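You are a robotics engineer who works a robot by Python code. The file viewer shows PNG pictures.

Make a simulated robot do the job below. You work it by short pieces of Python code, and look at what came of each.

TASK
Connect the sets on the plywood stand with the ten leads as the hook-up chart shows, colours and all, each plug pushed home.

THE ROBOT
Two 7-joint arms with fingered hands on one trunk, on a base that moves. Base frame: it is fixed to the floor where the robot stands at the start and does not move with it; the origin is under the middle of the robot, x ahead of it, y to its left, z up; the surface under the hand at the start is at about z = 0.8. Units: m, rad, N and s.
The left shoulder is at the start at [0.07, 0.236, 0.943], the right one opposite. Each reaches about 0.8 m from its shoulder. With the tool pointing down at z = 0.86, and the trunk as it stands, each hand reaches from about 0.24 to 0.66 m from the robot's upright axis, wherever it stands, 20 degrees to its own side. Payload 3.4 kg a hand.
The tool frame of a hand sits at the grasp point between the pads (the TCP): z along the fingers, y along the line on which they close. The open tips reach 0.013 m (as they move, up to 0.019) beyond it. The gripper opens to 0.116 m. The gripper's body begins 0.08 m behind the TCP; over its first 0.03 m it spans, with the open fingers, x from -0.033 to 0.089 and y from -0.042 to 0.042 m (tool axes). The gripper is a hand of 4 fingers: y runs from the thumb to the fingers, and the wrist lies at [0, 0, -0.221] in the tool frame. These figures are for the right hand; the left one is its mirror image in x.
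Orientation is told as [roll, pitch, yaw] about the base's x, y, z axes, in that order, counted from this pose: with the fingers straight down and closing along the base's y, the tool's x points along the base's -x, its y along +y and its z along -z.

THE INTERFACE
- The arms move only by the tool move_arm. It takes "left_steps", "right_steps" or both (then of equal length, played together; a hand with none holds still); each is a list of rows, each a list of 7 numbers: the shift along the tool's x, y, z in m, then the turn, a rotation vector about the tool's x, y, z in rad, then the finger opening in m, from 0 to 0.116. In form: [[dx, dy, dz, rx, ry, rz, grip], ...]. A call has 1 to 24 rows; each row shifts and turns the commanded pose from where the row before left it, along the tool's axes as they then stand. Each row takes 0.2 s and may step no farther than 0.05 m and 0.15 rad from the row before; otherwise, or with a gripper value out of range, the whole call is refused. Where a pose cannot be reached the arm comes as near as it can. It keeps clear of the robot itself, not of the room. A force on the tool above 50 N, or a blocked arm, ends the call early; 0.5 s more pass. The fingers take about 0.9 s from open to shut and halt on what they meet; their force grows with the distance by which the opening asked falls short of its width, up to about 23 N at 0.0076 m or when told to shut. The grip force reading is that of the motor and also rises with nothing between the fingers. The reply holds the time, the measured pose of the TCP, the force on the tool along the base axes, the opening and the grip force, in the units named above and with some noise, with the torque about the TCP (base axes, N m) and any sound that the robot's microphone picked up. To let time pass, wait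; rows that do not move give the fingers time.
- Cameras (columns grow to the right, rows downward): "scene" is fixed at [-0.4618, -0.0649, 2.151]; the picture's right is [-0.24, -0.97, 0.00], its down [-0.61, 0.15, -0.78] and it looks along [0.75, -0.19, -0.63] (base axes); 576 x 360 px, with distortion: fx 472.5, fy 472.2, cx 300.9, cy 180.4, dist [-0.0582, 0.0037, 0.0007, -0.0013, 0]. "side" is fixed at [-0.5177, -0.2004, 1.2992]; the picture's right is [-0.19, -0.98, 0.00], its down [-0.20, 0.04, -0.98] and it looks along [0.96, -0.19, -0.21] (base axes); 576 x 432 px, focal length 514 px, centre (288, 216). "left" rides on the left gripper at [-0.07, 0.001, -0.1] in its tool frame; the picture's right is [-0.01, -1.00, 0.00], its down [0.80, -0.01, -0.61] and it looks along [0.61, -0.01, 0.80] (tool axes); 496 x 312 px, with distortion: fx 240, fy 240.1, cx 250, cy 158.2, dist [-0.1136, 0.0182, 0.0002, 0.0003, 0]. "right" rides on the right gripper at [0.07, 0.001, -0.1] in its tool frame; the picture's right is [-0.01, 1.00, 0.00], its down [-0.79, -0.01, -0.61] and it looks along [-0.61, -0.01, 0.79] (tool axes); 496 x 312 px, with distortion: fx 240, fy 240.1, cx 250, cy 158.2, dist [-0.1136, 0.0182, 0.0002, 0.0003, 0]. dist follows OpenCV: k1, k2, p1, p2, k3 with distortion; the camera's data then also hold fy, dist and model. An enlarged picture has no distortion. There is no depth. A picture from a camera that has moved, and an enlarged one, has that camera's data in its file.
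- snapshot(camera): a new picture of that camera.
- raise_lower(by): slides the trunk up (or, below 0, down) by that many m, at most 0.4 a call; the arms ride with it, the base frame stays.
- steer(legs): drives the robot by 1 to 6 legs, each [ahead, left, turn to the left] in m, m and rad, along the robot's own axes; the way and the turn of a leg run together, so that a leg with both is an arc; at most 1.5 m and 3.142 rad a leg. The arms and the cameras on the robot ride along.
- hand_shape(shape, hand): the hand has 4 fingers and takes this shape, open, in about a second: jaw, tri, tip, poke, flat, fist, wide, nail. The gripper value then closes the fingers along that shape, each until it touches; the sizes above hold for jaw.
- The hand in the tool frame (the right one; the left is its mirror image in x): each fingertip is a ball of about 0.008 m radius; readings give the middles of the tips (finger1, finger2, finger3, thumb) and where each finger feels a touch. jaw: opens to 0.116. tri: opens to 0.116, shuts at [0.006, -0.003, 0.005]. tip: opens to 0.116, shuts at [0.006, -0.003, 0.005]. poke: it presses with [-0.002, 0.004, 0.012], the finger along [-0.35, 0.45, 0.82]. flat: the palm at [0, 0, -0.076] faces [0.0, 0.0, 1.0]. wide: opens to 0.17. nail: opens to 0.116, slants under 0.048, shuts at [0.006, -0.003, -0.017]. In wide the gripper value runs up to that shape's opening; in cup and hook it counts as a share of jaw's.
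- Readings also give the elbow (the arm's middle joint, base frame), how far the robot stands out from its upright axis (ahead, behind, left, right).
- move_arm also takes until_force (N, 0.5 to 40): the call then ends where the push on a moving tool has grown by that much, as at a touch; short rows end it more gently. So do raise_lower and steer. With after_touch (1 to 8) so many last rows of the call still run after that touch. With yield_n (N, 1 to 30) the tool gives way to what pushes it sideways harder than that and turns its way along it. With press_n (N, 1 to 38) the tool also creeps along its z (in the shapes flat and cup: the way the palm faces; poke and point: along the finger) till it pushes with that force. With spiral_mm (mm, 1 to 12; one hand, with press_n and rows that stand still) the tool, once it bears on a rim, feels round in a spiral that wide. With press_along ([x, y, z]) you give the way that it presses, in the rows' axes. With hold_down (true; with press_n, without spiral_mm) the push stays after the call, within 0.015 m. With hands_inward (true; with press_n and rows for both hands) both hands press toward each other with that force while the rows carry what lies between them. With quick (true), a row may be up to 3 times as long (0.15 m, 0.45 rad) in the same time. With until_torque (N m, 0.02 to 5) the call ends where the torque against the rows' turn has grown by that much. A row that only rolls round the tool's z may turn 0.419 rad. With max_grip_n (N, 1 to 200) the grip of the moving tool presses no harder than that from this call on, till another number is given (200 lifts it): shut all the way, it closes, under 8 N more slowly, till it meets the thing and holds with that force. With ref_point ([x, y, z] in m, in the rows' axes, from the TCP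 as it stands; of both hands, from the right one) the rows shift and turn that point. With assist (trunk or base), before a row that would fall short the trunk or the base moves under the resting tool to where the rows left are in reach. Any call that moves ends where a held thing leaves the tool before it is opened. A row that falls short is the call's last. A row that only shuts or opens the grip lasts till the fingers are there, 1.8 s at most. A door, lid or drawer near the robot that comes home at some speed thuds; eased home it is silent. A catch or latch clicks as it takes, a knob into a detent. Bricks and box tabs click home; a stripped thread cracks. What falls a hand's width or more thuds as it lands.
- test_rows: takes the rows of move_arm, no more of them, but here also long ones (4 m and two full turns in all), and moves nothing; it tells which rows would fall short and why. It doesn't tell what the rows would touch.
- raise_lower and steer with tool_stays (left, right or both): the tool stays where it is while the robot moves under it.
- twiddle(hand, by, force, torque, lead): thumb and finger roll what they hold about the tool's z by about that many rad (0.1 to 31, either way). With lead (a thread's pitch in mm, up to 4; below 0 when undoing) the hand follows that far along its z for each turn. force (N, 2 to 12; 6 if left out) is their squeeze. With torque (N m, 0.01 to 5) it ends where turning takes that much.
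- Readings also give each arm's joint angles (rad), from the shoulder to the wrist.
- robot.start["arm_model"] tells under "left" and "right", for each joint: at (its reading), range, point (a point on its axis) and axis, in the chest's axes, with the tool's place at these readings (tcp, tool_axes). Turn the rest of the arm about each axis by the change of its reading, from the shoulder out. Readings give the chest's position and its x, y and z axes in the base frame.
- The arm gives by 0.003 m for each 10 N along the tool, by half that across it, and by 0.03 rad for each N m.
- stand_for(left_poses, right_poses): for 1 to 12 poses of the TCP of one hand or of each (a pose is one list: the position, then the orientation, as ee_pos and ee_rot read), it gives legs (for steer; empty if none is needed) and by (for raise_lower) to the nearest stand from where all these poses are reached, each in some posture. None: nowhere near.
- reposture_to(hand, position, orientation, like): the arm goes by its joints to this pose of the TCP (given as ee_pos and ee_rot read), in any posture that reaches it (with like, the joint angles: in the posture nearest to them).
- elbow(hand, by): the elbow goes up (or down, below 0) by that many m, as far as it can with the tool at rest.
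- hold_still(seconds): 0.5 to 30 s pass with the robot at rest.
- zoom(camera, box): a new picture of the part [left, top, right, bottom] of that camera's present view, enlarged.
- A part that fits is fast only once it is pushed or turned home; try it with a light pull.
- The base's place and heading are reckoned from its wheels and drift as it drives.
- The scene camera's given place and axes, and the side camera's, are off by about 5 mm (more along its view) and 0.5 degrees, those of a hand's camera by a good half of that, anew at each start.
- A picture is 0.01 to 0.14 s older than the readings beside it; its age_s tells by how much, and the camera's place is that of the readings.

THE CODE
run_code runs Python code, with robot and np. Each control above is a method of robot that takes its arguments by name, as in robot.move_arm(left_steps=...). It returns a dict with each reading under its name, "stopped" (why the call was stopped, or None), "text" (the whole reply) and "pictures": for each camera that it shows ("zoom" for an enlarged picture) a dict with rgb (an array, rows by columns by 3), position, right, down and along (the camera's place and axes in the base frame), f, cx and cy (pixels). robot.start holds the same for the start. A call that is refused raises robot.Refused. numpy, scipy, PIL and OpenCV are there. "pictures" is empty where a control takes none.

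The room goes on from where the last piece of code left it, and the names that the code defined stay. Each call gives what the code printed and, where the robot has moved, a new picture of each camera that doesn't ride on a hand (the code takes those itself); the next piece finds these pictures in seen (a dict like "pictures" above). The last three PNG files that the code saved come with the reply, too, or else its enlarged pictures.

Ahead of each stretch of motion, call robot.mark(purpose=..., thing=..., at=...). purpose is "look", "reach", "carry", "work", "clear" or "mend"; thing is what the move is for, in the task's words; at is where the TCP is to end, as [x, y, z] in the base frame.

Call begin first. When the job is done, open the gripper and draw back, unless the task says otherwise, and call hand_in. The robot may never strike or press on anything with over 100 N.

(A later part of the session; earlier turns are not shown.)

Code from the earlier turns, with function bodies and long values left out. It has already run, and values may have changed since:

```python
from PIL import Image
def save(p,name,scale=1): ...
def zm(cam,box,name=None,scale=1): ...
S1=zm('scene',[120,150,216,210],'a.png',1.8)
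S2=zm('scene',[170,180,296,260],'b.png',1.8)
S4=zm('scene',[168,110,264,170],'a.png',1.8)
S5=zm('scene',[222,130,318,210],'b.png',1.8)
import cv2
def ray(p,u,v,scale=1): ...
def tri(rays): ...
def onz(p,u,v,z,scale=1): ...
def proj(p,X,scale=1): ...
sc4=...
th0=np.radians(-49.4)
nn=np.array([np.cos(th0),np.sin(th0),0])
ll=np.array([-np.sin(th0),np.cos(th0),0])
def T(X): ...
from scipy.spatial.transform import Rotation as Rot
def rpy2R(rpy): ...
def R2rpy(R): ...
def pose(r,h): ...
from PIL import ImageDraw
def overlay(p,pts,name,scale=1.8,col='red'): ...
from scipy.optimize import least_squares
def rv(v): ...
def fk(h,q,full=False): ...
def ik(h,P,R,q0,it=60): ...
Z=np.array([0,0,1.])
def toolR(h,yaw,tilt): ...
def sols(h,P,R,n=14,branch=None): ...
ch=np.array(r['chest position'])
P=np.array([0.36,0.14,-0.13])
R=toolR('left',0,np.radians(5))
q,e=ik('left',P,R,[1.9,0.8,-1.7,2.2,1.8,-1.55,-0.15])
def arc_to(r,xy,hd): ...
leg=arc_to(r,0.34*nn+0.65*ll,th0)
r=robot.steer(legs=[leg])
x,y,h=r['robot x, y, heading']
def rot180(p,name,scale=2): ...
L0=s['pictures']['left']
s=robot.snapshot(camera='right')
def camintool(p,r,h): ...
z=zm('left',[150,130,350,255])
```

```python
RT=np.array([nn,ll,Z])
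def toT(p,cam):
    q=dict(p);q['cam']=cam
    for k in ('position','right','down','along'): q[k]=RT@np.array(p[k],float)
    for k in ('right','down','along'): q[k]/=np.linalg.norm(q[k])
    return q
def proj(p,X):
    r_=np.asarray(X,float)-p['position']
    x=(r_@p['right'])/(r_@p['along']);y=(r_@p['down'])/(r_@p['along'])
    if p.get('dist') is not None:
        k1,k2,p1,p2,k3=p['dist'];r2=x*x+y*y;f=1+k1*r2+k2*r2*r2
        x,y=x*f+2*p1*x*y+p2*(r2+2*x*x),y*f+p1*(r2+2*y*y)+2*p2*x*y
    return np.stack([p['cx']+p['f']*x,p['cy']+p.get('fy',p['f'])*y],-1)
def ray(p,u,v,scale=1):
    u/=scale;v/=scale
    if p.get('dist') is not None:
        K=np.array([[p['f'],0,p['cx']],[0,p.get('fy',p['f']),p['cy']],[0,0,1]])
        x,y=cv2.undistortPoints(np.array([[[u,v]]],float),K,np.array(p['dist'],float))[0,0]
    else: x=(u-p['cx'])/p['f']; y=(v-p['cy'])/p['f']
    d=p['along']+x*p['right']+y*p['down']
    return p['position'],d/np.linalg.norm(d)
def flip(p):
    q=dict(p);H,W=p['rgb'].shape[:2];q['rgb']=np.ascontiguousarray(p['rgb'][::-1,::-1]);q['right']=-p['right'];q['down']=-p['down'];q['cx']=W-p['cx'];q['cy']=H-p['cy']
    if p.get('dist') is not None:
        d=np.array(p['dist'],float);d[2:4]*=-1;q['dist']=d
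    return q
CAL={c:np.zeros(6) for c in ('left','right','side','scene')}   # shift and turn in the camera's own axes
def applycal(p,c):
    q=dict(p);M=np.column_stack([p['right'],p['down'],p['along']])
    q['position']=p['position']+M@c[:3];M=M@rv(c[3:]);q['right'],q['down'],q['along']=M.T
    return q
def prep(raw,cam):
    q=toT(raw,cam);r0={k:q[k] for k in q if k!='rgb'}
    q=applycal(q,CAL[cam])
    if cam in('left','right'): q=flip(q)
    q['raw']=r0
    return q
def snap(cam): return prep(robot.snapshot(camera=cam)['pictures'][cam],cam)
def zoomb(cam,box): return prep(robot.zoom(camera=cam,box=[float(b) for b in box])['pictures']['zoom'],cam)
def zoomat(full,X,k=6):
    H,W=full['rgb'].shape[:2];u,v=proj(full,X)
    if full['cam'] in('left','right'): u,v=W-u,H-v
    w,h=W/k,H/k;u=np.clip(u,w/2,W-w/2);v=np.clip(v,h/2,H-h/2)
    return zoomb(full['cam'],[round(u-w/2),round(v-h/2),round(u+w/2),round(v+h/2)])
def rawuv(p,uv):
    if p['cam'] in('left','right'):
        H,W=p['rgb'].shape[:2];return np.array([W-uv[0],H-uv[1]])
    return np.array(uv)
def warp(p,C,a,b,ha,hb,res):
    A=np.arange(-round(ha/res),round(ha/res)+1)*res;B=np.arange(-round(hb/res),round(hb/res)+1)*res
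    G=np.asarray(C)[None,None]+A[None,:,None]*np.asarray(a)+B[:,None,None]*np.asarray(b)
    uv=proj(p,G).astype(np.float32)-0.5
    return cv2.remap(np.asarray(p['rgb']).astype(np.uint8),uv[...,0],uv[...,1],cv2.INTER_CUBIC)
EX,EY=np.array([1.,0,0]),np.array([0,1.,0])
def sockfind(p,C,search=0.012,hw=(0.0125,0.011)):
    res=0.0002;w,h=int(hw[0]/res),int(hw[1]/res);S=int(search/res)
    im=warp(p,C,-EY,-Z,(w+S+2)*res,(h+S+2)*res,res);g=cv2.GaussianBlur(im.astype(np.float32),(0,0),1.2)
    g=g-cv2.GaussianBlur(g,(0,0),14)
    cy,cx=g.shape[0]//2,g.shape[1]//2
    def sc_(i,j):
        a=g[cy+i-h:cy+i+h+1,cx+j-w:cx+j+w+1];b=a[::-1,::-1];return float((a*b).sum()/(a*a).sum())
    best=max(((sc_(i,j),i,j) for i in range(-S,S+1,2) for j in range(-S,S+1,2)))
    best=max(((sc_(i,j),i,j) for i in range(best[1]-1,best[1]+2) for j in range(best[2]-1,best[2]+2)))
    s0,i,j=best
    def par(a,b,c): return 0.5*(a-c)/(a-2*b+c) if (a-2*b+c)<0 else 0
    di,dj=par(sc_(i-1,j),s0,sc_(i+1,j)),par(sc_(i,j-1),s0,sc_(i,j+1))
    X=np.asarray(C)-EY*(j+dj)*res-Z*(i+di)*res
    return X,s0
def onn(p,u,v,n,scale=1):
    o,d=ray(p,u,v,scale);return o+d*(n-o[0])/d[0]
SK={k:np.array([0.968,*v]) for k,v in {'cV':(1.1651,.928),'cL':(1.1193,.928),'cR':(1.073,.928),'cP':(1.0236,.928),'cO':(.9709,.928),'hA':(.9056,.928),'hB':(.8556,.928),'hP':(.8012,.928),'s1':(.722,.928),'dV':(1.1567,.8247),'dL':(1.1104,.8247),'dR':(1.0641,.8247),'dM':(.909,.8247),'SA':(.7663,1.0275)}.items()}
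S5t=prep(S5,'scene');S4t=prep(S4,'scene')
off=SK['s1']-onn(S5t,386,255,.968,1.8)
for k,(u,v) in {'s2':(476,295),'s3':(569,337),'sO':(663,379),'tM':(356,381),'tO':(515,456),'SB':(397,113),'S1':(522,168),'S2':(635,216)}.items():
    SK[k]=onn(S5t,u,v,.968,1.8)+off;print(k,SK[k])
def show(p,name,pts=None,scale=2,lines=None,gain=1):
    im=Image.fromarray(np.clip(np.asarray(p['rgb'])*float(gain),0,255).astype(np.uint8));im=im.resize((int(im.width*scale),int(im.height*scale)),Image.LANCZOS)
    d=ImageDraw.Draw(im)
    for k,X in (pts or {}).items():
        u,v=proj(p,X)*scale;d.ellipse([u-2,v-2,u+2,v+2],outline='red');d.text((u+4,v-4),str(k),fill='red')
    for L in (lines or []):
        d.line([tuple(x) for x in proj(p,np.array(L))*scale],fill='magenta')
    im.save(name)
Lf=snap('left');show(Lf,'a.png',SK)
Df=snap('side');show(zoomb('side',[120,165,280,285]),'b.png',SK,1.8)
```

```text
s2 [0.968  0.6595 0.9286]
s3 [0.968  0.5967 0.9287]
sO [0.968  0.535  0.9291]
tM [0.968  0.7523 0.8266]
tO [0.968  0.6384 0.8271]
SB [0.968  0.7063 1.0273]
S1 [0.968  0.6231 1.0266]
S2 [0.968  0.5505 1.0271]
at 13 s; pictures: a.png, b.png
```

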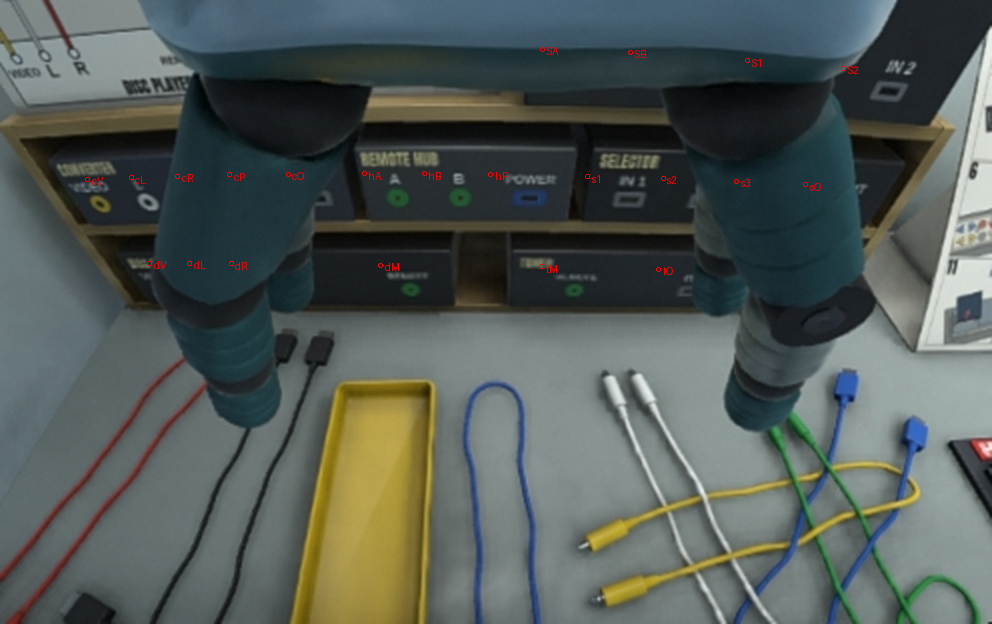

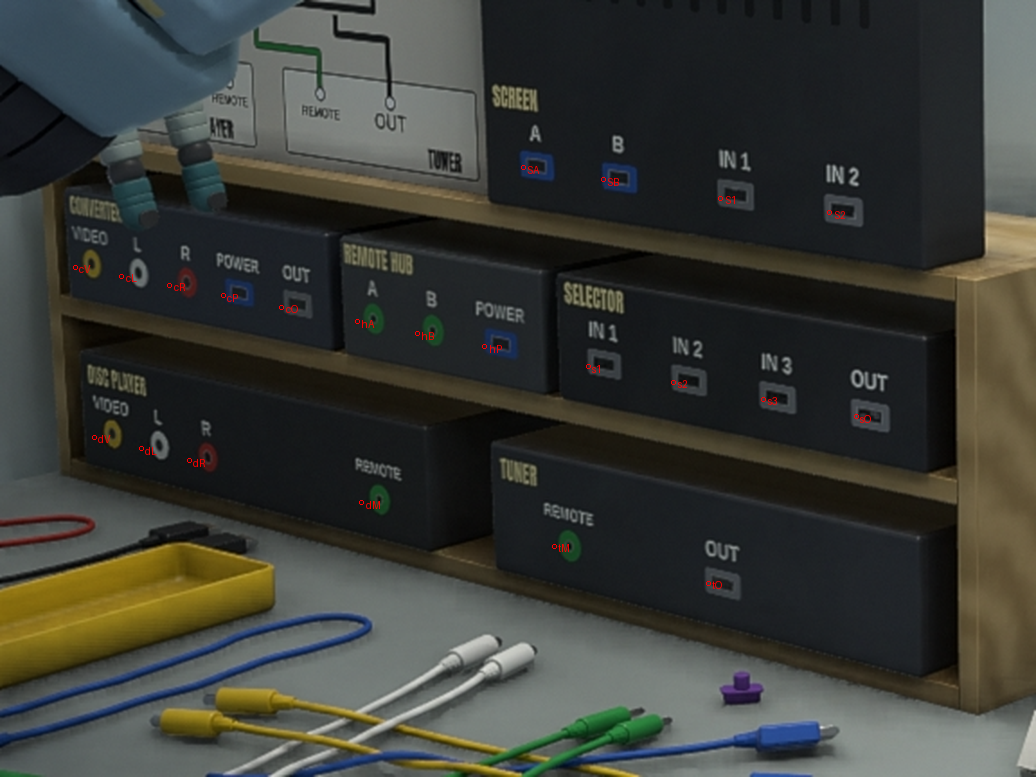

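```python
OBS=[];VID=[0]
def addobs(p,k,X,vid,tool=None):
    uv=proj(p,X);OBS.append(dict(k=k,raw=p['raw'],uv=rawuv(p,uv),cam=p['cam'],vid=vid,tool=tool))
def toolT(r,h='left'):
    P,R=pose(r,h);return RT@P,RT@R
tiles=[]
def tile(p,X):
    im=warp(p,X,-EY,-Z,.016,.016,.0004).copy();im=np.clip(im*1.8,0,255).astype(np.uint8);im[40,:]=(255,0,0);im[:,40]=(255,0,0);tiles.append(im)
def tilesave(name,n=12):
    global tiles
    while len(tiles)%n: tiles.append(np.zeros_like(tiles[0]))
    Image.fromarray(np.vstack([np.hstack(tiles[i:i+n]) for i in range(0,len(tiles),n)])).save(name);tiles=[]
# side
Da=zoomb('side',[120,186,216,258]);Db=zoomb('side',[185,175,281,262])
for k,X in SK.items():
    p=Da if X[1]>0.79 else Db
    Y,s_=sockfind(p,X+[0,-0.019,0.002],0.008);addobs(p,k,Y,'side');tile(p,Y)
for k,(u,v) in sc4.items():
    Y,s_=sockfind(S4t,onn(S4t,u,v,.968,1.8),0.003);addobs(S4t,k,Y,'scene');tile(S4t,Y)
for k,(u,v) in {'s2':(476,295),'s3':(569,337),'sO':(663,379),'tM':(356,381),'tO':(515,456),'S1':(522,168),'S2':(635,216)}.items():
    Y,s_=sockfind(S5t,onn(S5t,u,v,.968,1.8),0.003);addobs(S5t,k,Y,'scene');tile(S5t,Y)
for k,(u,v) in {'cV':(99,204),'cL':(148,202),'hA':(398,197),'hB':(460,197),'hP':(529,198),'s1':(628,199),'dM':(411,290),'tM':(574,290),'S2':(888,92)}.items():
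    X=onn(Lf,u,v,.96,2);p=zoomat(Lf,X);Y,s_=sockfind(p,X,0.004);addobs(p,k,Y,'L0',toolT(r));tile(p,Y)
Rf=snap('right')
for k,(u,v) in {'sO':(325,341),'SA':(54,282),'hP':(78,342),'hB':(42,342)}.items():
    X=onn(Rf,u,v,.96,2);p=zoomat(Rf,X);Y,s_=sockfind(p,X,0.008);addobs(p,k,Y,'R0',toolT(r,'right'));tile(p,Y)
tilesave('a.png')
```

```text
at 13 s; pictures: a.png
```

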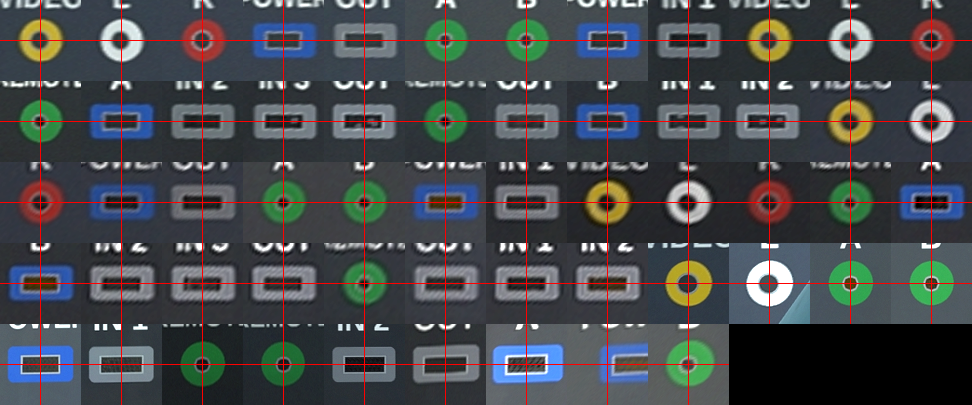

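```python
OBS=[o for o in OBS if not(o['vid']=='R0' and o['k'] in('hP','SA'))]
KS=list(SK);PTS={}
def BA(verbose=True,sp=0.0008,sr=0.002,usetool=False):
    global PANEL,VOFF
    vids=sorted({o['vid'] for o in OBS if o['cam'] in('left','right')});cams=['left','right','side','scene']
    pk=sorted({o['k'] for o in OBS if o['k'] not in KS})
    x0=np.r_[0.96,0,np.concatenate([SK[k][1:] for k in KS]),np.concatenate([CAL[c] for c in cams]),np.zeros(6*len(vids)),np.concatenate([PTS[k] for k in pk]) if pk else []]
    nS=2+2*len(KS)
    groups={}
    for o in OBS: groups.setdefault((o['vid'],o['cam']),[]).append(o)
    G=[]
    for (vid,cam),os_ in groups.items():
        raw=os_[0]['raw'];xy=np.array([[(o['uv'][0]-o['raw']['cx'])/o['raw']['f'],(o['uv'][1]-o['raw']['cy'])/o['raw']['f']] for o in os_])
        Pp=raw['position'];M=np.column_stack([raw['right'],raw['down'],raw['along']])
        if usetool and os_[0]['tool'] is not None:
            P_,R_=os_[0]['tool'];Pp=P_+R_@NOM[cam][0];M=R_@NOM[cam][1]
        G.append((vid,cam,Pp,M,xy,[o['k'] for o in os_],np.array([o.get('sig',0.00025 if cam in('side','scene') else 0.0008) for o in os_])))
    def unpack(x):
        S={k:np.array([x[0]+x[1]*(x[2+2*i]-.85),x[2+2*i],x[3+2*i]]) for i,k in enumerate(KS)}
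        C={c:x[nS+6*i:nS+6*i+6] for i,c in enumerate(cams)};V={v:x[nS+24+6*i:nS+30+6*i] for i,v in enumerate(vids)}
        o_=nS+24+6*len(vids);Q={k:x[o_+3*i:o_+3*i+3] for i,k in enumerate(pk)}
        return S,C,V,Q
    def f(x):
        S,C,V,Q=unpack(x);A={**S,**Q};res=[]
        for vid,cam,Pp,M,xy,ks,sg in G:
            c=C[cam]+V.get(vid,0);o=Pp+M@c[:3];M2=M@rv(c[3:]);Y=(np.array([A[k] for k in ks])-o)@M2
            res.append(((Y[:,:2]/Y[:,2:]-xy)/sg[:,None]).ravel())
        for c in cams: res.append(C[c]/(np.r_[[.003]*3,[.005]*3] if c in('left','right') else np.r_[[.025]*3,[.02]*3]))
        for v in vids: res.append(V[v]/np.r_[[sp]*3,[sr]*3])
        for grp in (['dV','dL','dR','dM'],['tM','tO'],['cV','cL','cR','cP','cO'],['hA','hB','hP'],['s1','s2','s3','sO'],['SA','SB','S1','S2']):
            zz=np.array([S[k][2] for k in grp]);res.append((zz-zz.mean())/0.0003)
        return np.concatenate(res)
    so=least_squares(f,x0,x_scale=0.01,loss='soft_l1',f_scale=2)
    S,C,V,Q=unpack(so.x);SK.update(S);CAL.update(C);PTS.update(Q);PANEL=so.x[:2].copy();VOFF=V
    if verbose:
        print('cost',so.cost,'nres',len(so.fun),'panel',PANEL)
        for c in cams: print(c,C[c])
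        for v in vids: print(v,V[v])
    return so
so=BA()
for k in KS: print(k,SK[k])
Lf=snap('left');Rf=snap('right');Df=snap('side')
show(zoomat(Lf,np.array([.83,.58,.79]),3),'a.png');show(zoomat(Rf,np.array([.83,.56,.79]),4),'b.png')
```

```text
cost 4.7619292800407065 nres 168 panel [ 0.9319 -0.0237]
left [ 0.0018  0.001  -0.0016 -0.0026 -0.0025 -0.0019]
right [-0.0016 -0.0012  0.0012  0.0015 -0.0039  0.0014]
side [ 0.0197  0.0047  0.0113  0.0002 -0.0207 -0.0073]
scene [ 0.0146 -0.0109  0.0165 -0.014  -0.0046 -0.008 ]
L0 [ 0.0001  0.0001 -0.0001 -0.0004 -0.0004 -0.0003]
R0 [-0.0001 -0.0001  0.0001  0.0002 -0.0006  0.0002]
cV [0.9255 1.1221 0.9323]
cL [0.9265 1.0775 0.9323]
cR [0.9276 1.0331 0.9323]
cP [0.9287 0.9864 0.9323]
cO [0.9299 0.9358 0.9323]
hA [0.9314 0.8721 0.9323]
hB [0.9325 0.8244 0.9323]
hP [0.9338 0.7717 0.9323]
s1 [0.9356 0.695  0.9323]
dV [0.9257 1.1117 0.8325]
dL [0.9268 1.0671 0.8325]
dR [0.9278 1.0226 0.8325]
dM [0.9314 0.8738 0.8324]
SA [0.9345 0.7403 1.0283]
s2 [0.937  0.6354 0.9323]
s3 [0.9384 0.5759 0.9323]
sO [0.9399 0.5156 0.9323]
tM [0.9349 0.7246 0.8323]
tO [0.9375 0.615  0.8323]
SB [0.9359 0.6806 1.0283]
S1 [0.9378 0.601  1.0283]
S2 [0.9395 0.5309 1.0283]
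at 13 s; pictures: a.png, b.png
```

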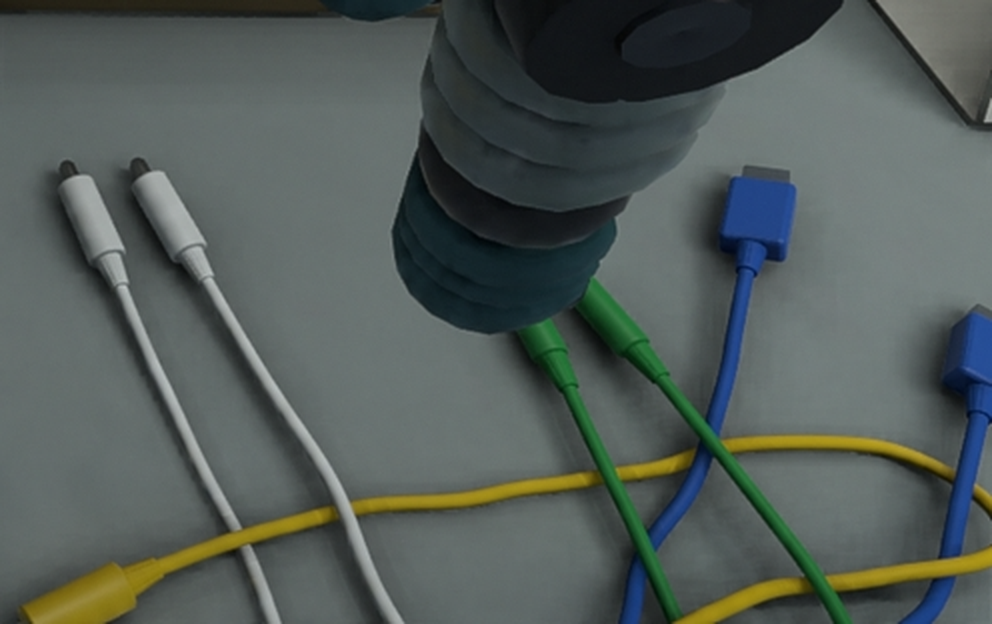

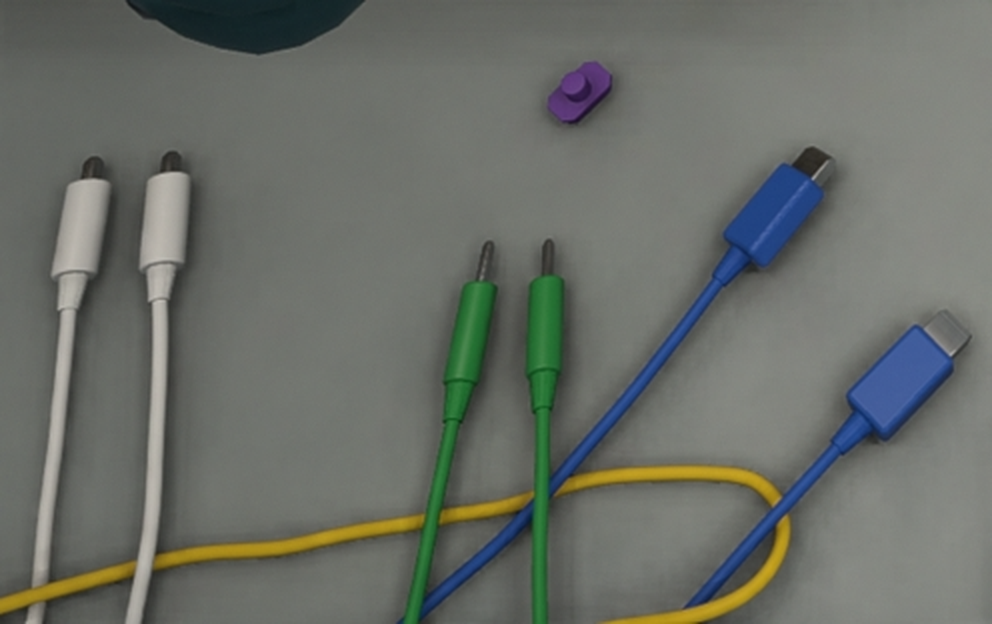

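```python
def topview(p,C,hn,hl,name=None,res=0.0002,grid=0.01,gain=1.3):
    C=np.round(np.array(C)[:2]/grid)*grid if False else np.array(C)
    im=warp(p,C,-EY,-EX,hl,hn,res);im=Image.fromarray(np.clip(im*float(gain),0,255).astype(np.uint8));d=ImageDraw.Draw(im);W,H=im.size
    for l_ in np.arange(np.ceil((C[1]-hl)/grid),(C[1]+hl)/grid)*grid:
        u=W/2-(l_-C[1])/res;d.text((u-12,0),'%.2f'%l_,fill='red')
        for n_ in np.arange(np.ceil((C[0]-hn)/grid),(C[0]+hn)/grid)*grid:
            v=H/2-(n_-C[0])/res;d.line([u-2,v,u+2,v],fill='red');d.line([u,v-2,u,v+2],fill='red')
    for n_ in np.arange(np.ceil((C[0]-hn)/grid),(C[0]+hn)/grid)*grid: d.text((0,H/2-(n_-C[0])/res-5),'%.2f'%n_,fill='red')
    if name: im.save(name)
    return im
Rz=zoomat(Rf,np.array([.83,.56,.79]),4);Lz=zoomat(Lf,np.array([.83,.58,.79]),3)
for k,(a,b) in {'w1tip':((94,157),(67,161)),'w2tip':((172,152),(137,158)),'w1rel':((67,308),(119,285)),'w2rel':((158,298),(205,278)),'g1rel':((452,420),(569,387)),'g2rel':((541,408),(661,378)),'b3rel':((720,281),(746,270))}.items():
    print(k,tri([ray(Rz,*a,2),ray(Lz,*b,2)]))
topview(Rz,[.82,.56,.801],.07,.14,'a.png',res=0.00025)
```

```text
w1tip (array([0.8665, 0.7004, 0.8045]), [9.376897474271828e-05, 9.376897474289552e-05])
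w2tip (array([0.8686, 0.677 , 0.8041]), [2.6756472497832133e-05, 2.6756472497862135e-05])
w1rel (array([0.8215, 0.6904, 0.8037]), [9.230595889988535e-05, 9.230595890019795e-05])
w2rel (array([0.8243, 0.6639, 0.8046]), [0.00016306686093611815, 0.00016306686093638418])
g1rel (array([0.7915, 0.5668, 0.8052]), [5.295456632999371e-05, 5.295456632978071e-05])
g2rel (array([0.794 , 0.5411, 0.8079]), [0.0003405024023182253, 0.0003405024023182513])
b3rel (array([0.8307, 0.4973, 0.8057]), [0.00036326134468699805, 0.0003632613446871427])
at 13 s; pictures: a.png
```

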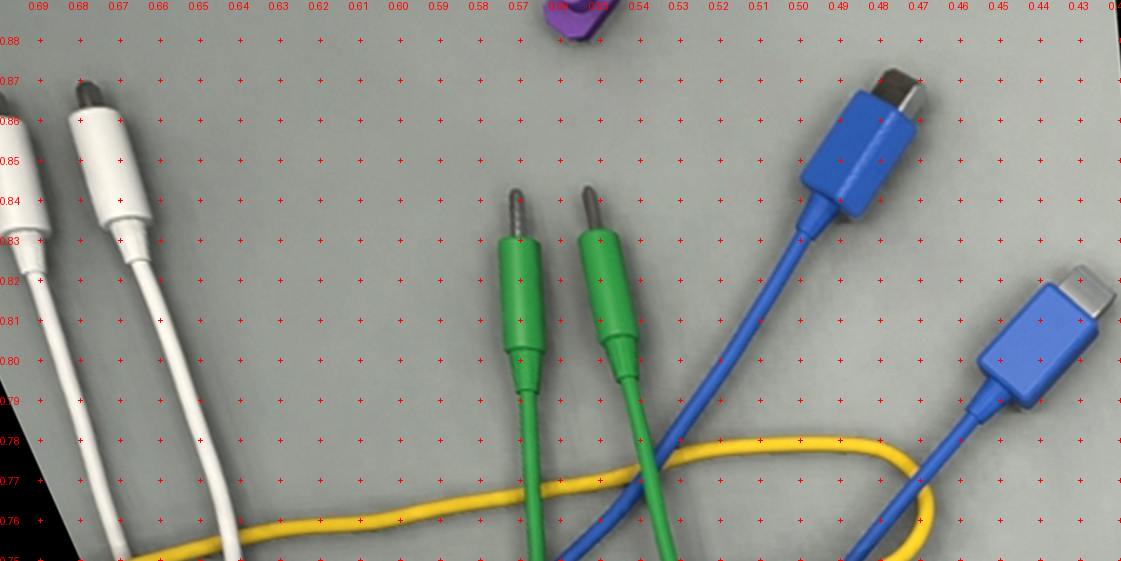

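```python
from scipy.spatial.transform import Slerp
from scipy.interpolate import PchipInterpolator
D2R=np.pi/180
PIN={'left':np.array([-.006,-.003,.005]),'right':np.array([.006,-.003,.005])}
GR={'left':0.116,'right':0.116};LOG=[]
def handR(h,yaw,tilt,roll=0):
    d=np.array([np.cos(yaw*D2R),np.sin(yaw*D2R),0]);return rv(d*roll*D2R)@toolR(h,yaw*D2R,tilt*D2R)
def handang(h,R):
    yv=R[:,1]*(-1 if h=='left' else 1)      # points to the hand's left
    yaw=np.arctan2(-yv[0],yv[1]);roll=np.arcsin(yv[2]);d=np.array([np.cos(yaw),np.sin(yaw),0])
    z=rv(-d*roll)@R[:,2];return np.array([yaw,np.arctan2(z@d,-z[2]),roll])/D2R
def state(h='left'):
    P,R=toolT(r,h);return P+R@PIN[h],handang(h,R)
def mkrows(poses,grips,P0,R0_):
    rows=[]
    for (P,R),g in zip(poses,grips):
        rows.append([float(v) for v in (*(R0_.T@(P-P0)),*Rot.from_matrix(R0_.T@R).as_rotvec(),g)]);P0,R0_=P,R
    return rows
def plan(h,wps,step=0.04,astep=0.135,nmin=1):
    """wps: [n,l,z,yaw,tilt,roll,grip] of the pinch point; a smooth curve through them"""
    p,a=state(h);W=np.array(wps,float);a[0]+=360*np.round((YAW.get(h,0)-a[0])/360)
    W=np.vstack([np.r_[p,a,GR[h]],W])
    seg=np.maximum(np.linalg.norm(np.diff(W[:,:3],axis=0),axis=1)/step,np.linalg.norm(np.diff(W[:,3:6],axis=0),axis=1)*D2R/astep);seg=np.maximum(seg,0.3)
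    t=np.r_[0,np.cumsum(seg)];f=PchipInterpolator(t,W);tt=np.linspace(0,t[-1],600);V=f(tt)
    Rs=[handR(h,*v[3:6]) for v in V];Ps=np.array([v[:3]-R@PIN[h] for v,R in zip(V,Rs)])
    RR=Rot.from_matrix(np.array(Rs));da=(RR[:-1].inv()*RR[1:]).magnitude()
    s=np.r_[0,np.cumsum(np.maximum(np.linalg.norm(np.diff(Ps,axis=0),axis=1)/step,da/astep)+1e-7)]
    N=max(nmin,int(np.ceil(s[-1])))
    if N>2:
        k=np.r_[0.5,np.ones(N-1),0.5]
    else: k=np.ones(N)
    ts=np.interp(np.cumsum(k)/k.sum()*s[-1],s,tt);V=f(ts)
    poses=[(v[:3]-handR(h,*v[3:6])@PIN[h],handR(h,*v[3:6])) for v in V]
    return mkrows(poses,np.clip(V[:,6],0,0.116),*toolT(r,h)),V
YAW={'left':0,'right':0}
def brief(h='left'):
    p,a=state(h);el=RT@np.array(r[h+'_elbow'])
    extra=[l for l in r['text'].split('\n') if not l.startswith(('t:','left_','right_','trunk','robot x','stands','chest'))]+[l for l in r['text'].split('\n') if l.startswith(h) and not any(w in l for w in('ee_','wrist_','finger_gap','gripper_force','shape','fingertips','joint','elbow'))]
    print('t%.1f'%r['t'],'pinch',p,'ang',np.round(a,1),'F',np.round(RT@np.array(r[h+'_wrist_force']),1),'gap',r[h+'_finger_gap'],'gf',r[h+'_gripper_force'],'elb',np.round(el,2),'q',np.round(r[h+'_joint angles'],2),'stop:',r['stopped'],extra)
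def run(h,rows,quiet=False,**kw):
    global r
    n=int(np.ceil(len(rows)/24));m=int(np.ceil(len(rows)/n))
    for i in range(0,len(rows),m):
        r=robot.move_arm(**{h+'_steps':rows[i:i+m]},**kw);LOG.append(r['text']);GR[h]=rows[i:i+m][-1][6]
        if r['stopped']: break
    if not quiet: brief(h)
    return r
def test(h,rows):
    return robot.test_rows(**{h+'_steps':rows[:24]})['text']
def go(h,wps,step=0.04,astep=0.135,nmin=1,**kw):
    rows,V=plan(h,wps,step,astep,nmin);run(h,rows,**kw);YAW[h]=V[-1,3] if not r['stopped'] else YAW[h]+((state(h)[1][0]-YAW[h]+180)%360-180)
def mark(purpose,thing,X): robot.mark(purpose=purpose,thing=thing,at=[float(v) for v in RT.T@np.array(X[:3])])
brief()
wp=[[0.80,0.585,0.89,2,32,0,0.03]]
rows,V=plan('left',wp);print(len(rows));tr=test('left',rows);print(tr)
```

```text
t12.8 pinch [0.7006 0.7978 1.0425] ang [1.1 4.8 0.1] F [ 0.6  0.4 -0.2] gap 0.1161 gf 0.1 elb [0.59 1.08 1.24] q [ 1.92  0.89 -1.59  2.25  1.81 -1.61 -0.2 ] stop: None ['cut short: leg 1']
8
every row is in reach
left fingertips at the last pose, as now bent (base frame): [[0.906, -0.266, 0.884], [0.928, -0.289, 0.904], [1.025, -0.2, 0.904], [1.003, -0.176, 0.884]]
at 13 s; pictures: scene, side
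```

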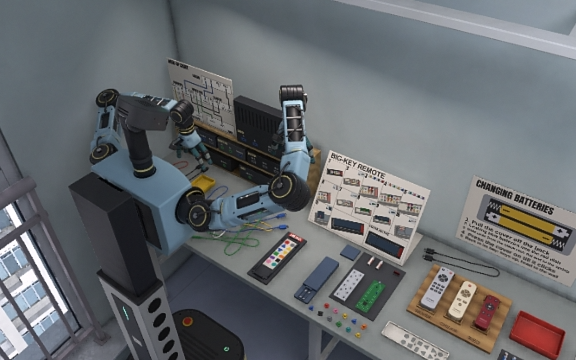

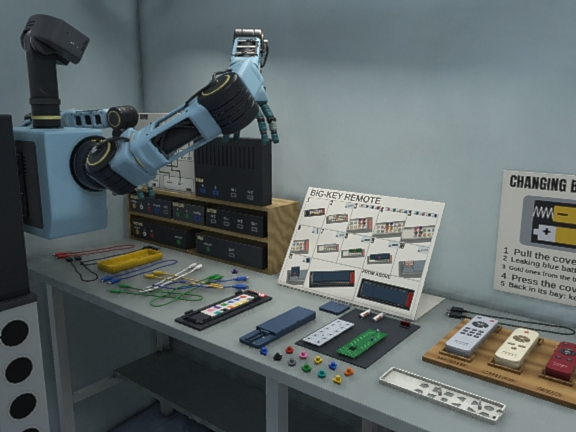

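```python
OV={}
for nm,X in {'blkB':[.86,.99,.8],'red':[.75,1.12,.8],'yel':[.72,.72,.8],'corner':[.9,1.18,.82]}.items(): OV[nm]=zoomat(Lf,np.array(X),3)
OV['full']=Lf;OV['Rz']=Rz
mark('reach','green lead plug',wp[0])
go('left',wp)
print(r['left_fingertips'])
Lf=snap('left');show(Lf,'a.png',SK)
show(zoomat(Df,state()[0]+[0,0,.03],5),'b.png',scale=1.8)
```

```text
t15.0 pinch [0.7986 0.5838 0.8909] ang [ 2.1 32.1  0.1] F [-0.2  0.1  0. ] gap 0.0289 gf 0.1 elb [0.68 0.86 1.19] q [ 1.64  0.   -1.9   1.72  1.02 -1.37  0.31] stop: None ["left joints allow a turn about the tool's z of: [3.491, -3.491]"]
[[-0.0186, 0.019, 0.0035], [0.0192, 0.0181, 0.0029], [0.0186, -0.0189, 0.0026], [-0.0192, -0.0219, 0.004]]
at 15 s; pictures: scene, side, a.png, b.png
```

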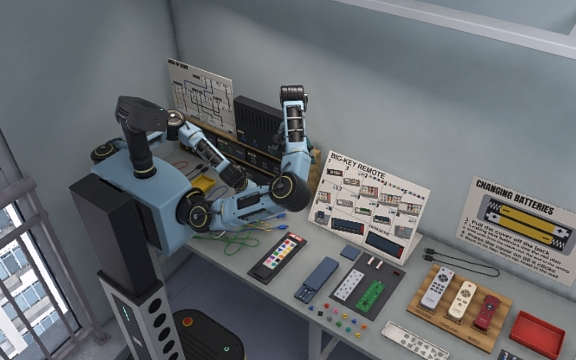

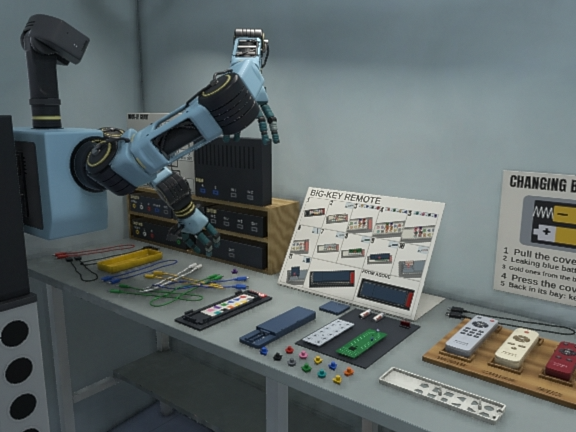

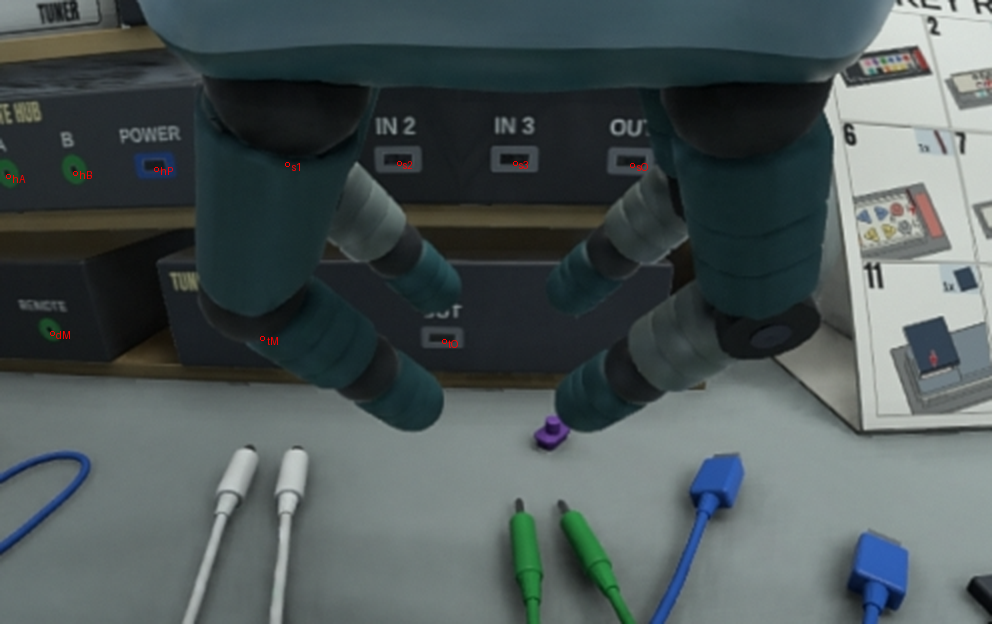

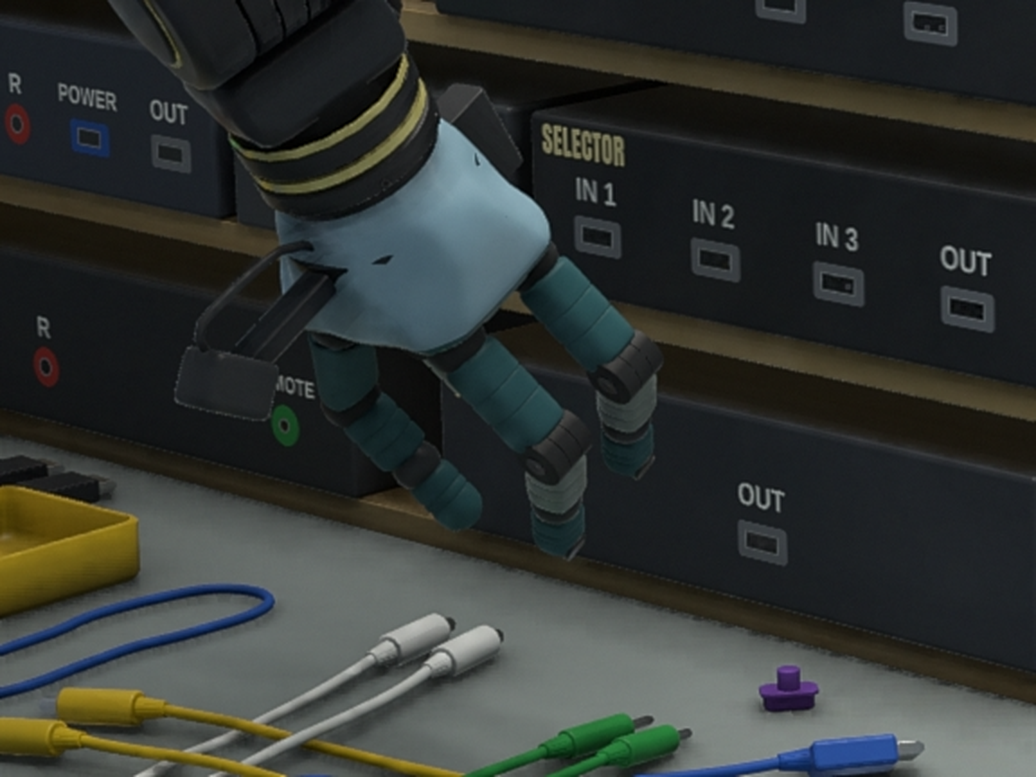

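```python
P,R=toolT(r,'left')
def box(P,R,lo,hi):
    c=[P+R@np.array([x,y,z]) for x in(lo[0],hi[0]) for y in (lo[1],hi[1]) for z in (lo[2],hi[2])]
    return [[c[i],c[j]] for i in range(8) for j in range(i) if bin(i^j).count('1')==1]
Df=snap('side');Sf=snap('scene');Rf=snap('right')
pts={'%g,%g'%(x,z):P+R@np.array([x,0,z]) for x in(.033,.045,.055,.066) for z in(-.1,-.12,-.14)}
pts['w']=P+R@np.array([0,0,-.221])
Dz=zoomat(Df,P+R@np.array([0,0,-.15]),5);show(Dz,'a.png',pts,1.8)
Rz2=zoomat(Rf,P+R@np.array([0,0,-.13]),2.5);show(Rz2,'b.png',pts,2)
P2,R2=toolT(r,'right')
show(zoomat(Df,P2+R2@np.array([0,0,-.12]),4),'c.png',{'%g,%g'%(x,z):P2+R2@np.array([x,0,z]) for x in(-.033,-.045,-.055,-.066) for z in(-.1,-.12,-.14)},1.8)
```

```text
at 15 s; pictures: a.png, b.png, c.png
```

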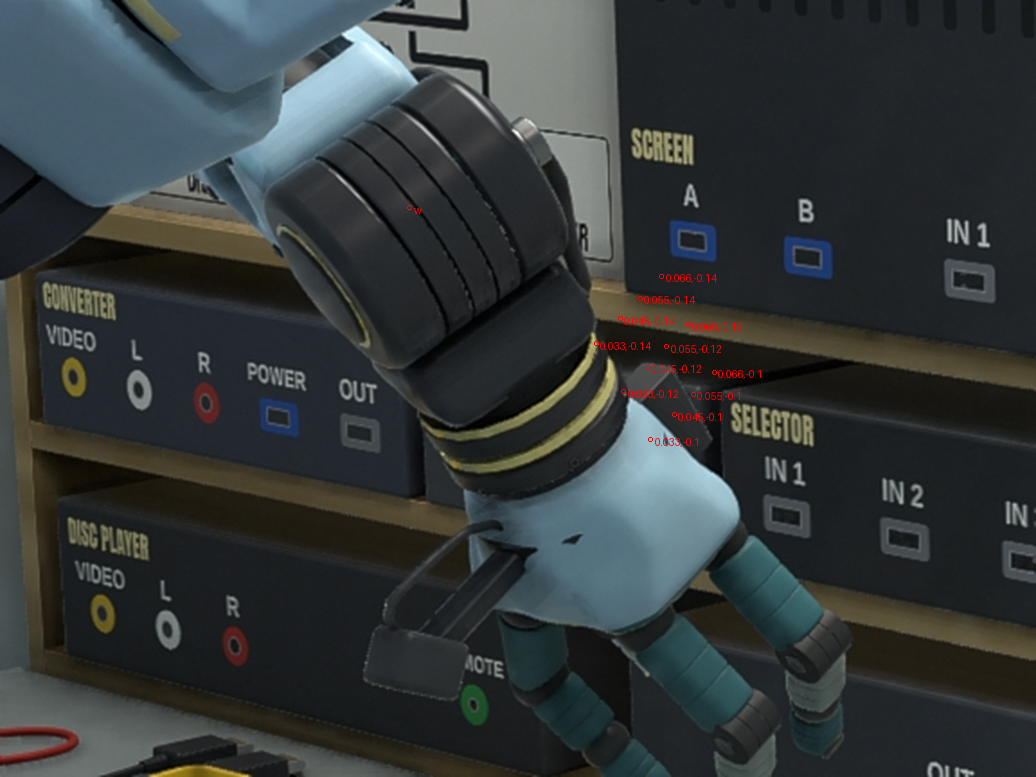

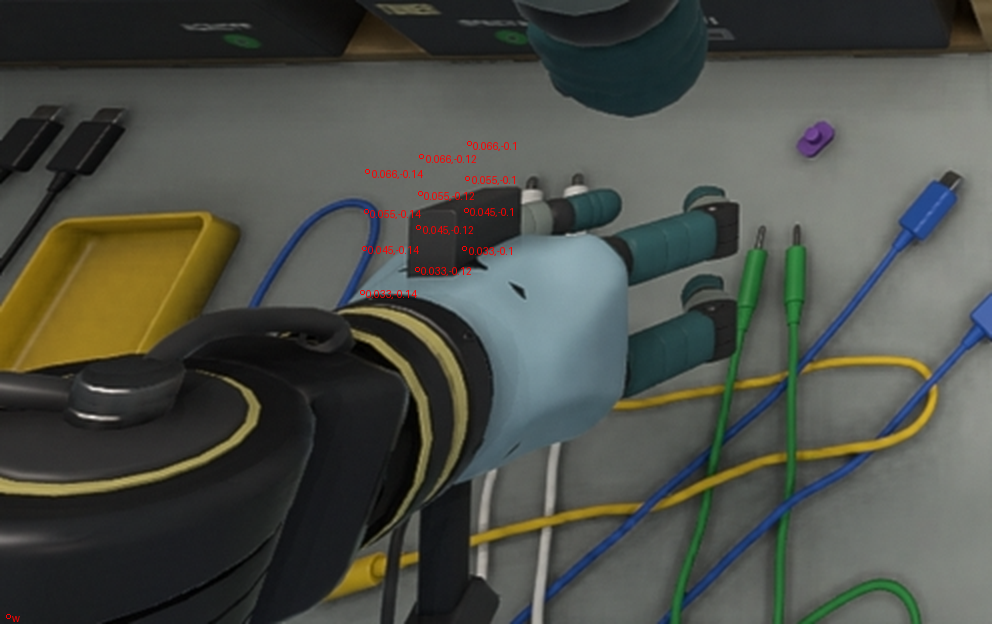

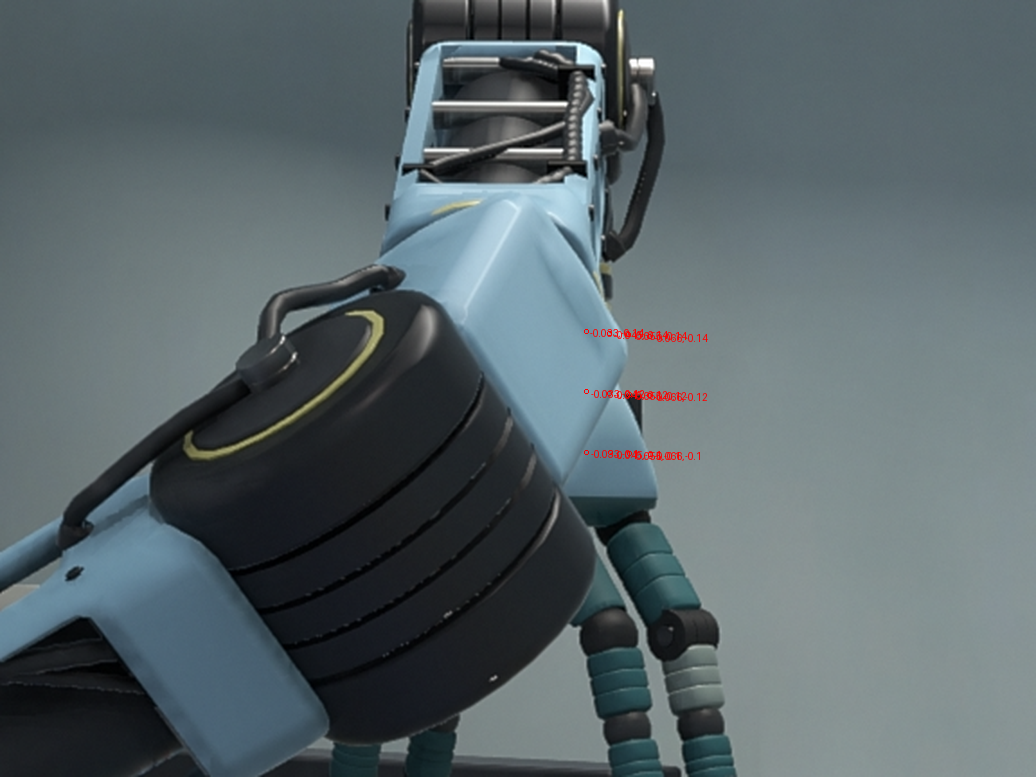

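```python
def addview(full,keys,search=0.005,thr=0.75):
    VID[0]+=1;vid='%s%d'%(full['cam'][0].upper(),VID[0]);out={}
    for k in keys:
        d=np.linalg.norm(SK[k]-full['position']);p=zoomat(full,SK[k],float(np.clip(d*20,2,6)))
        Y,s_=sockfind(p,SK[k],search);tile(p,Y)
        if s_>thr: addobs(p,k,Y,vid,toolT(r,full['cam']));out[k]=Y
        print(k,np.round((Y-SK[k])*1000,1),round(s_,2))
    return out
addview(Lf,['hB','hP','dM','s2','s3','tO']);tilesave('a.png',6)
NOM={'left':(np.array([-.07,.001,-.1]),None),'right':(np.array([.07,.001,-.1]),None)}
so=BA()
PIN['left']=np.array([.019,0,.004]);PIN['right']=np.array([-.019,0,.004])
mark('reach','green lead plug',[0.808,0.569,0.85])
r=robot.hand_shape(shape='jaw',hand='left');GR['left']=0.116
go('left',[[0.803,0.570,0.852,2,3,0,0.024]],nmin=5)
print(r['left_fingertips'])
Lf=snap('left');show(Lf,'b.png',SK)
show(zoomat(Df,state()[0]+[0,0,.01],6),'c.png',scale=1.8)
```

```text
hB [0.  0.2 2. ] 0.88
hP [0.  0.4 2. ] 0.95
dM [0.  0.9 2.4] 0.87
s2 [0.  0.6 2.1] 0.94
s3 [0.  0.5 2.1] 0.94
tO [0.  1.1 2.5] 0.95
cost 6.069696448905647 nres 186 panel [ 0.9303 -0.0235]
left [ 0.0013  0.     -0.0029 -0.0055 -0.0025 -0.002 ]
right [-0.0012 -0.0014  0.0009  0.0017 -0.0028  0.0015]
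side [ 0.0221  0.0019  0.0201 -0.0006 -0.0236 -0.0063]
scene [ 0.0193 -0.0088  0.0253 -0.0125 -0.0079 -0.0079]
L0 [ 0.      0.0002 -0.0003 -0.0007  0.0001 -0.0001]
L1 [ 0.0001 -0.0002  0.0001 -0.0001 -0.0005 -0.0002]
R0 [-0.0001 -0.0001  0.0001  0.0003 -0.0004  0.0002]
t18.4 pinch [0.8042 0.5706 0.8523] ang [ 2.1  2.7 -0. ] F [ 0.1  0.  -0.4] gap 0.0228 gf 0.0 elb [0.68 0.86 1.14] q [ 1.46 -0.03 -1.77  1.32  1.46 -1.34 -0.17] stop: None ["left joints allow a turn about the tool's z of: [2.793, -3.142]"]
[[-0.0189, 0.0202, 0.005], [0.0194, 0.0198, 0.0055], [0.0189, -0.0192, 0.0049], [-0.0189, -0.0196, 0.0046]]
at 18 s; pictures: scene, side, a.png, b.png, c.png
```

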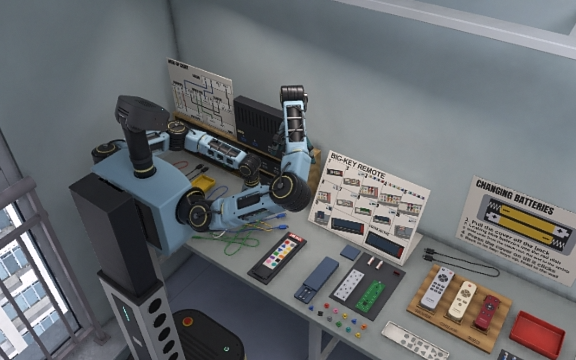

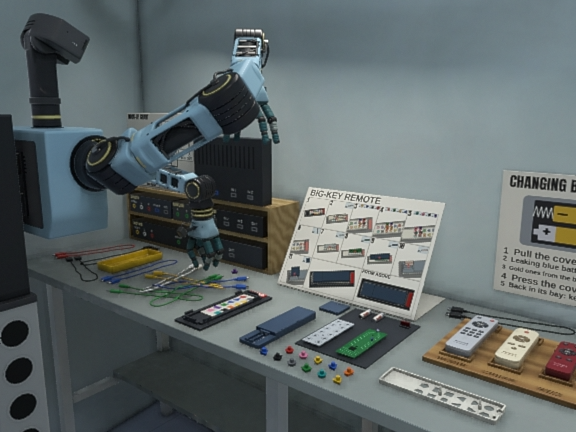

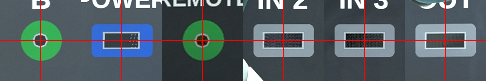

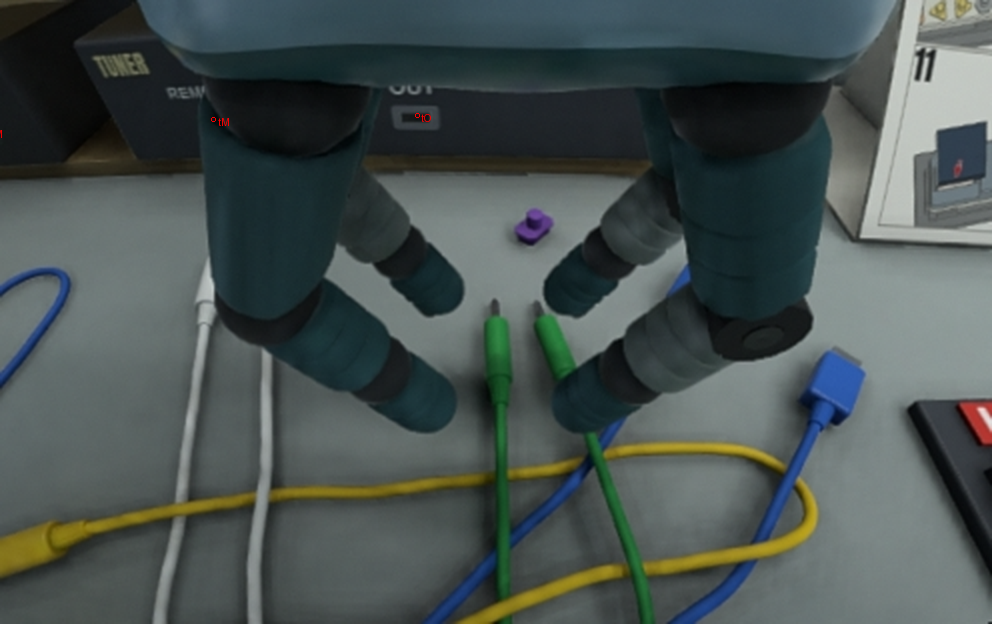

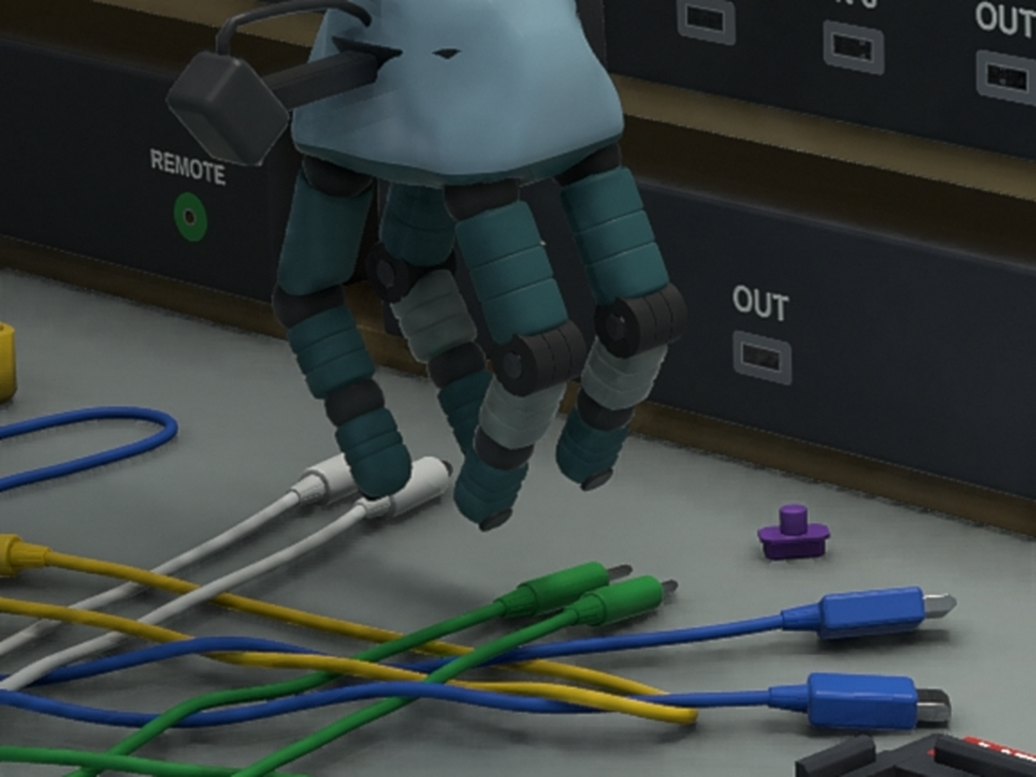

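```python
ZT=0.798
topview(prep(S2,'scene'),[.72,.63,.802],.2,.24,'a.png',res=0.00045,grid=0.05,gain=1.2)
topview(prep(S1,'scene'),[.74,1.02,.802],.22,.22,'b.png',res=0.0005,grid=0.05,gain=1.5)
pz=zoomat(Lf,np.array([.80,.56,.803]),3)
topview(pz,[.805,.56,.8035],.05,.06,'c.png',res=0.00015)
```

```text
at 18 s; pictures: a.png, b.png, c.png
```

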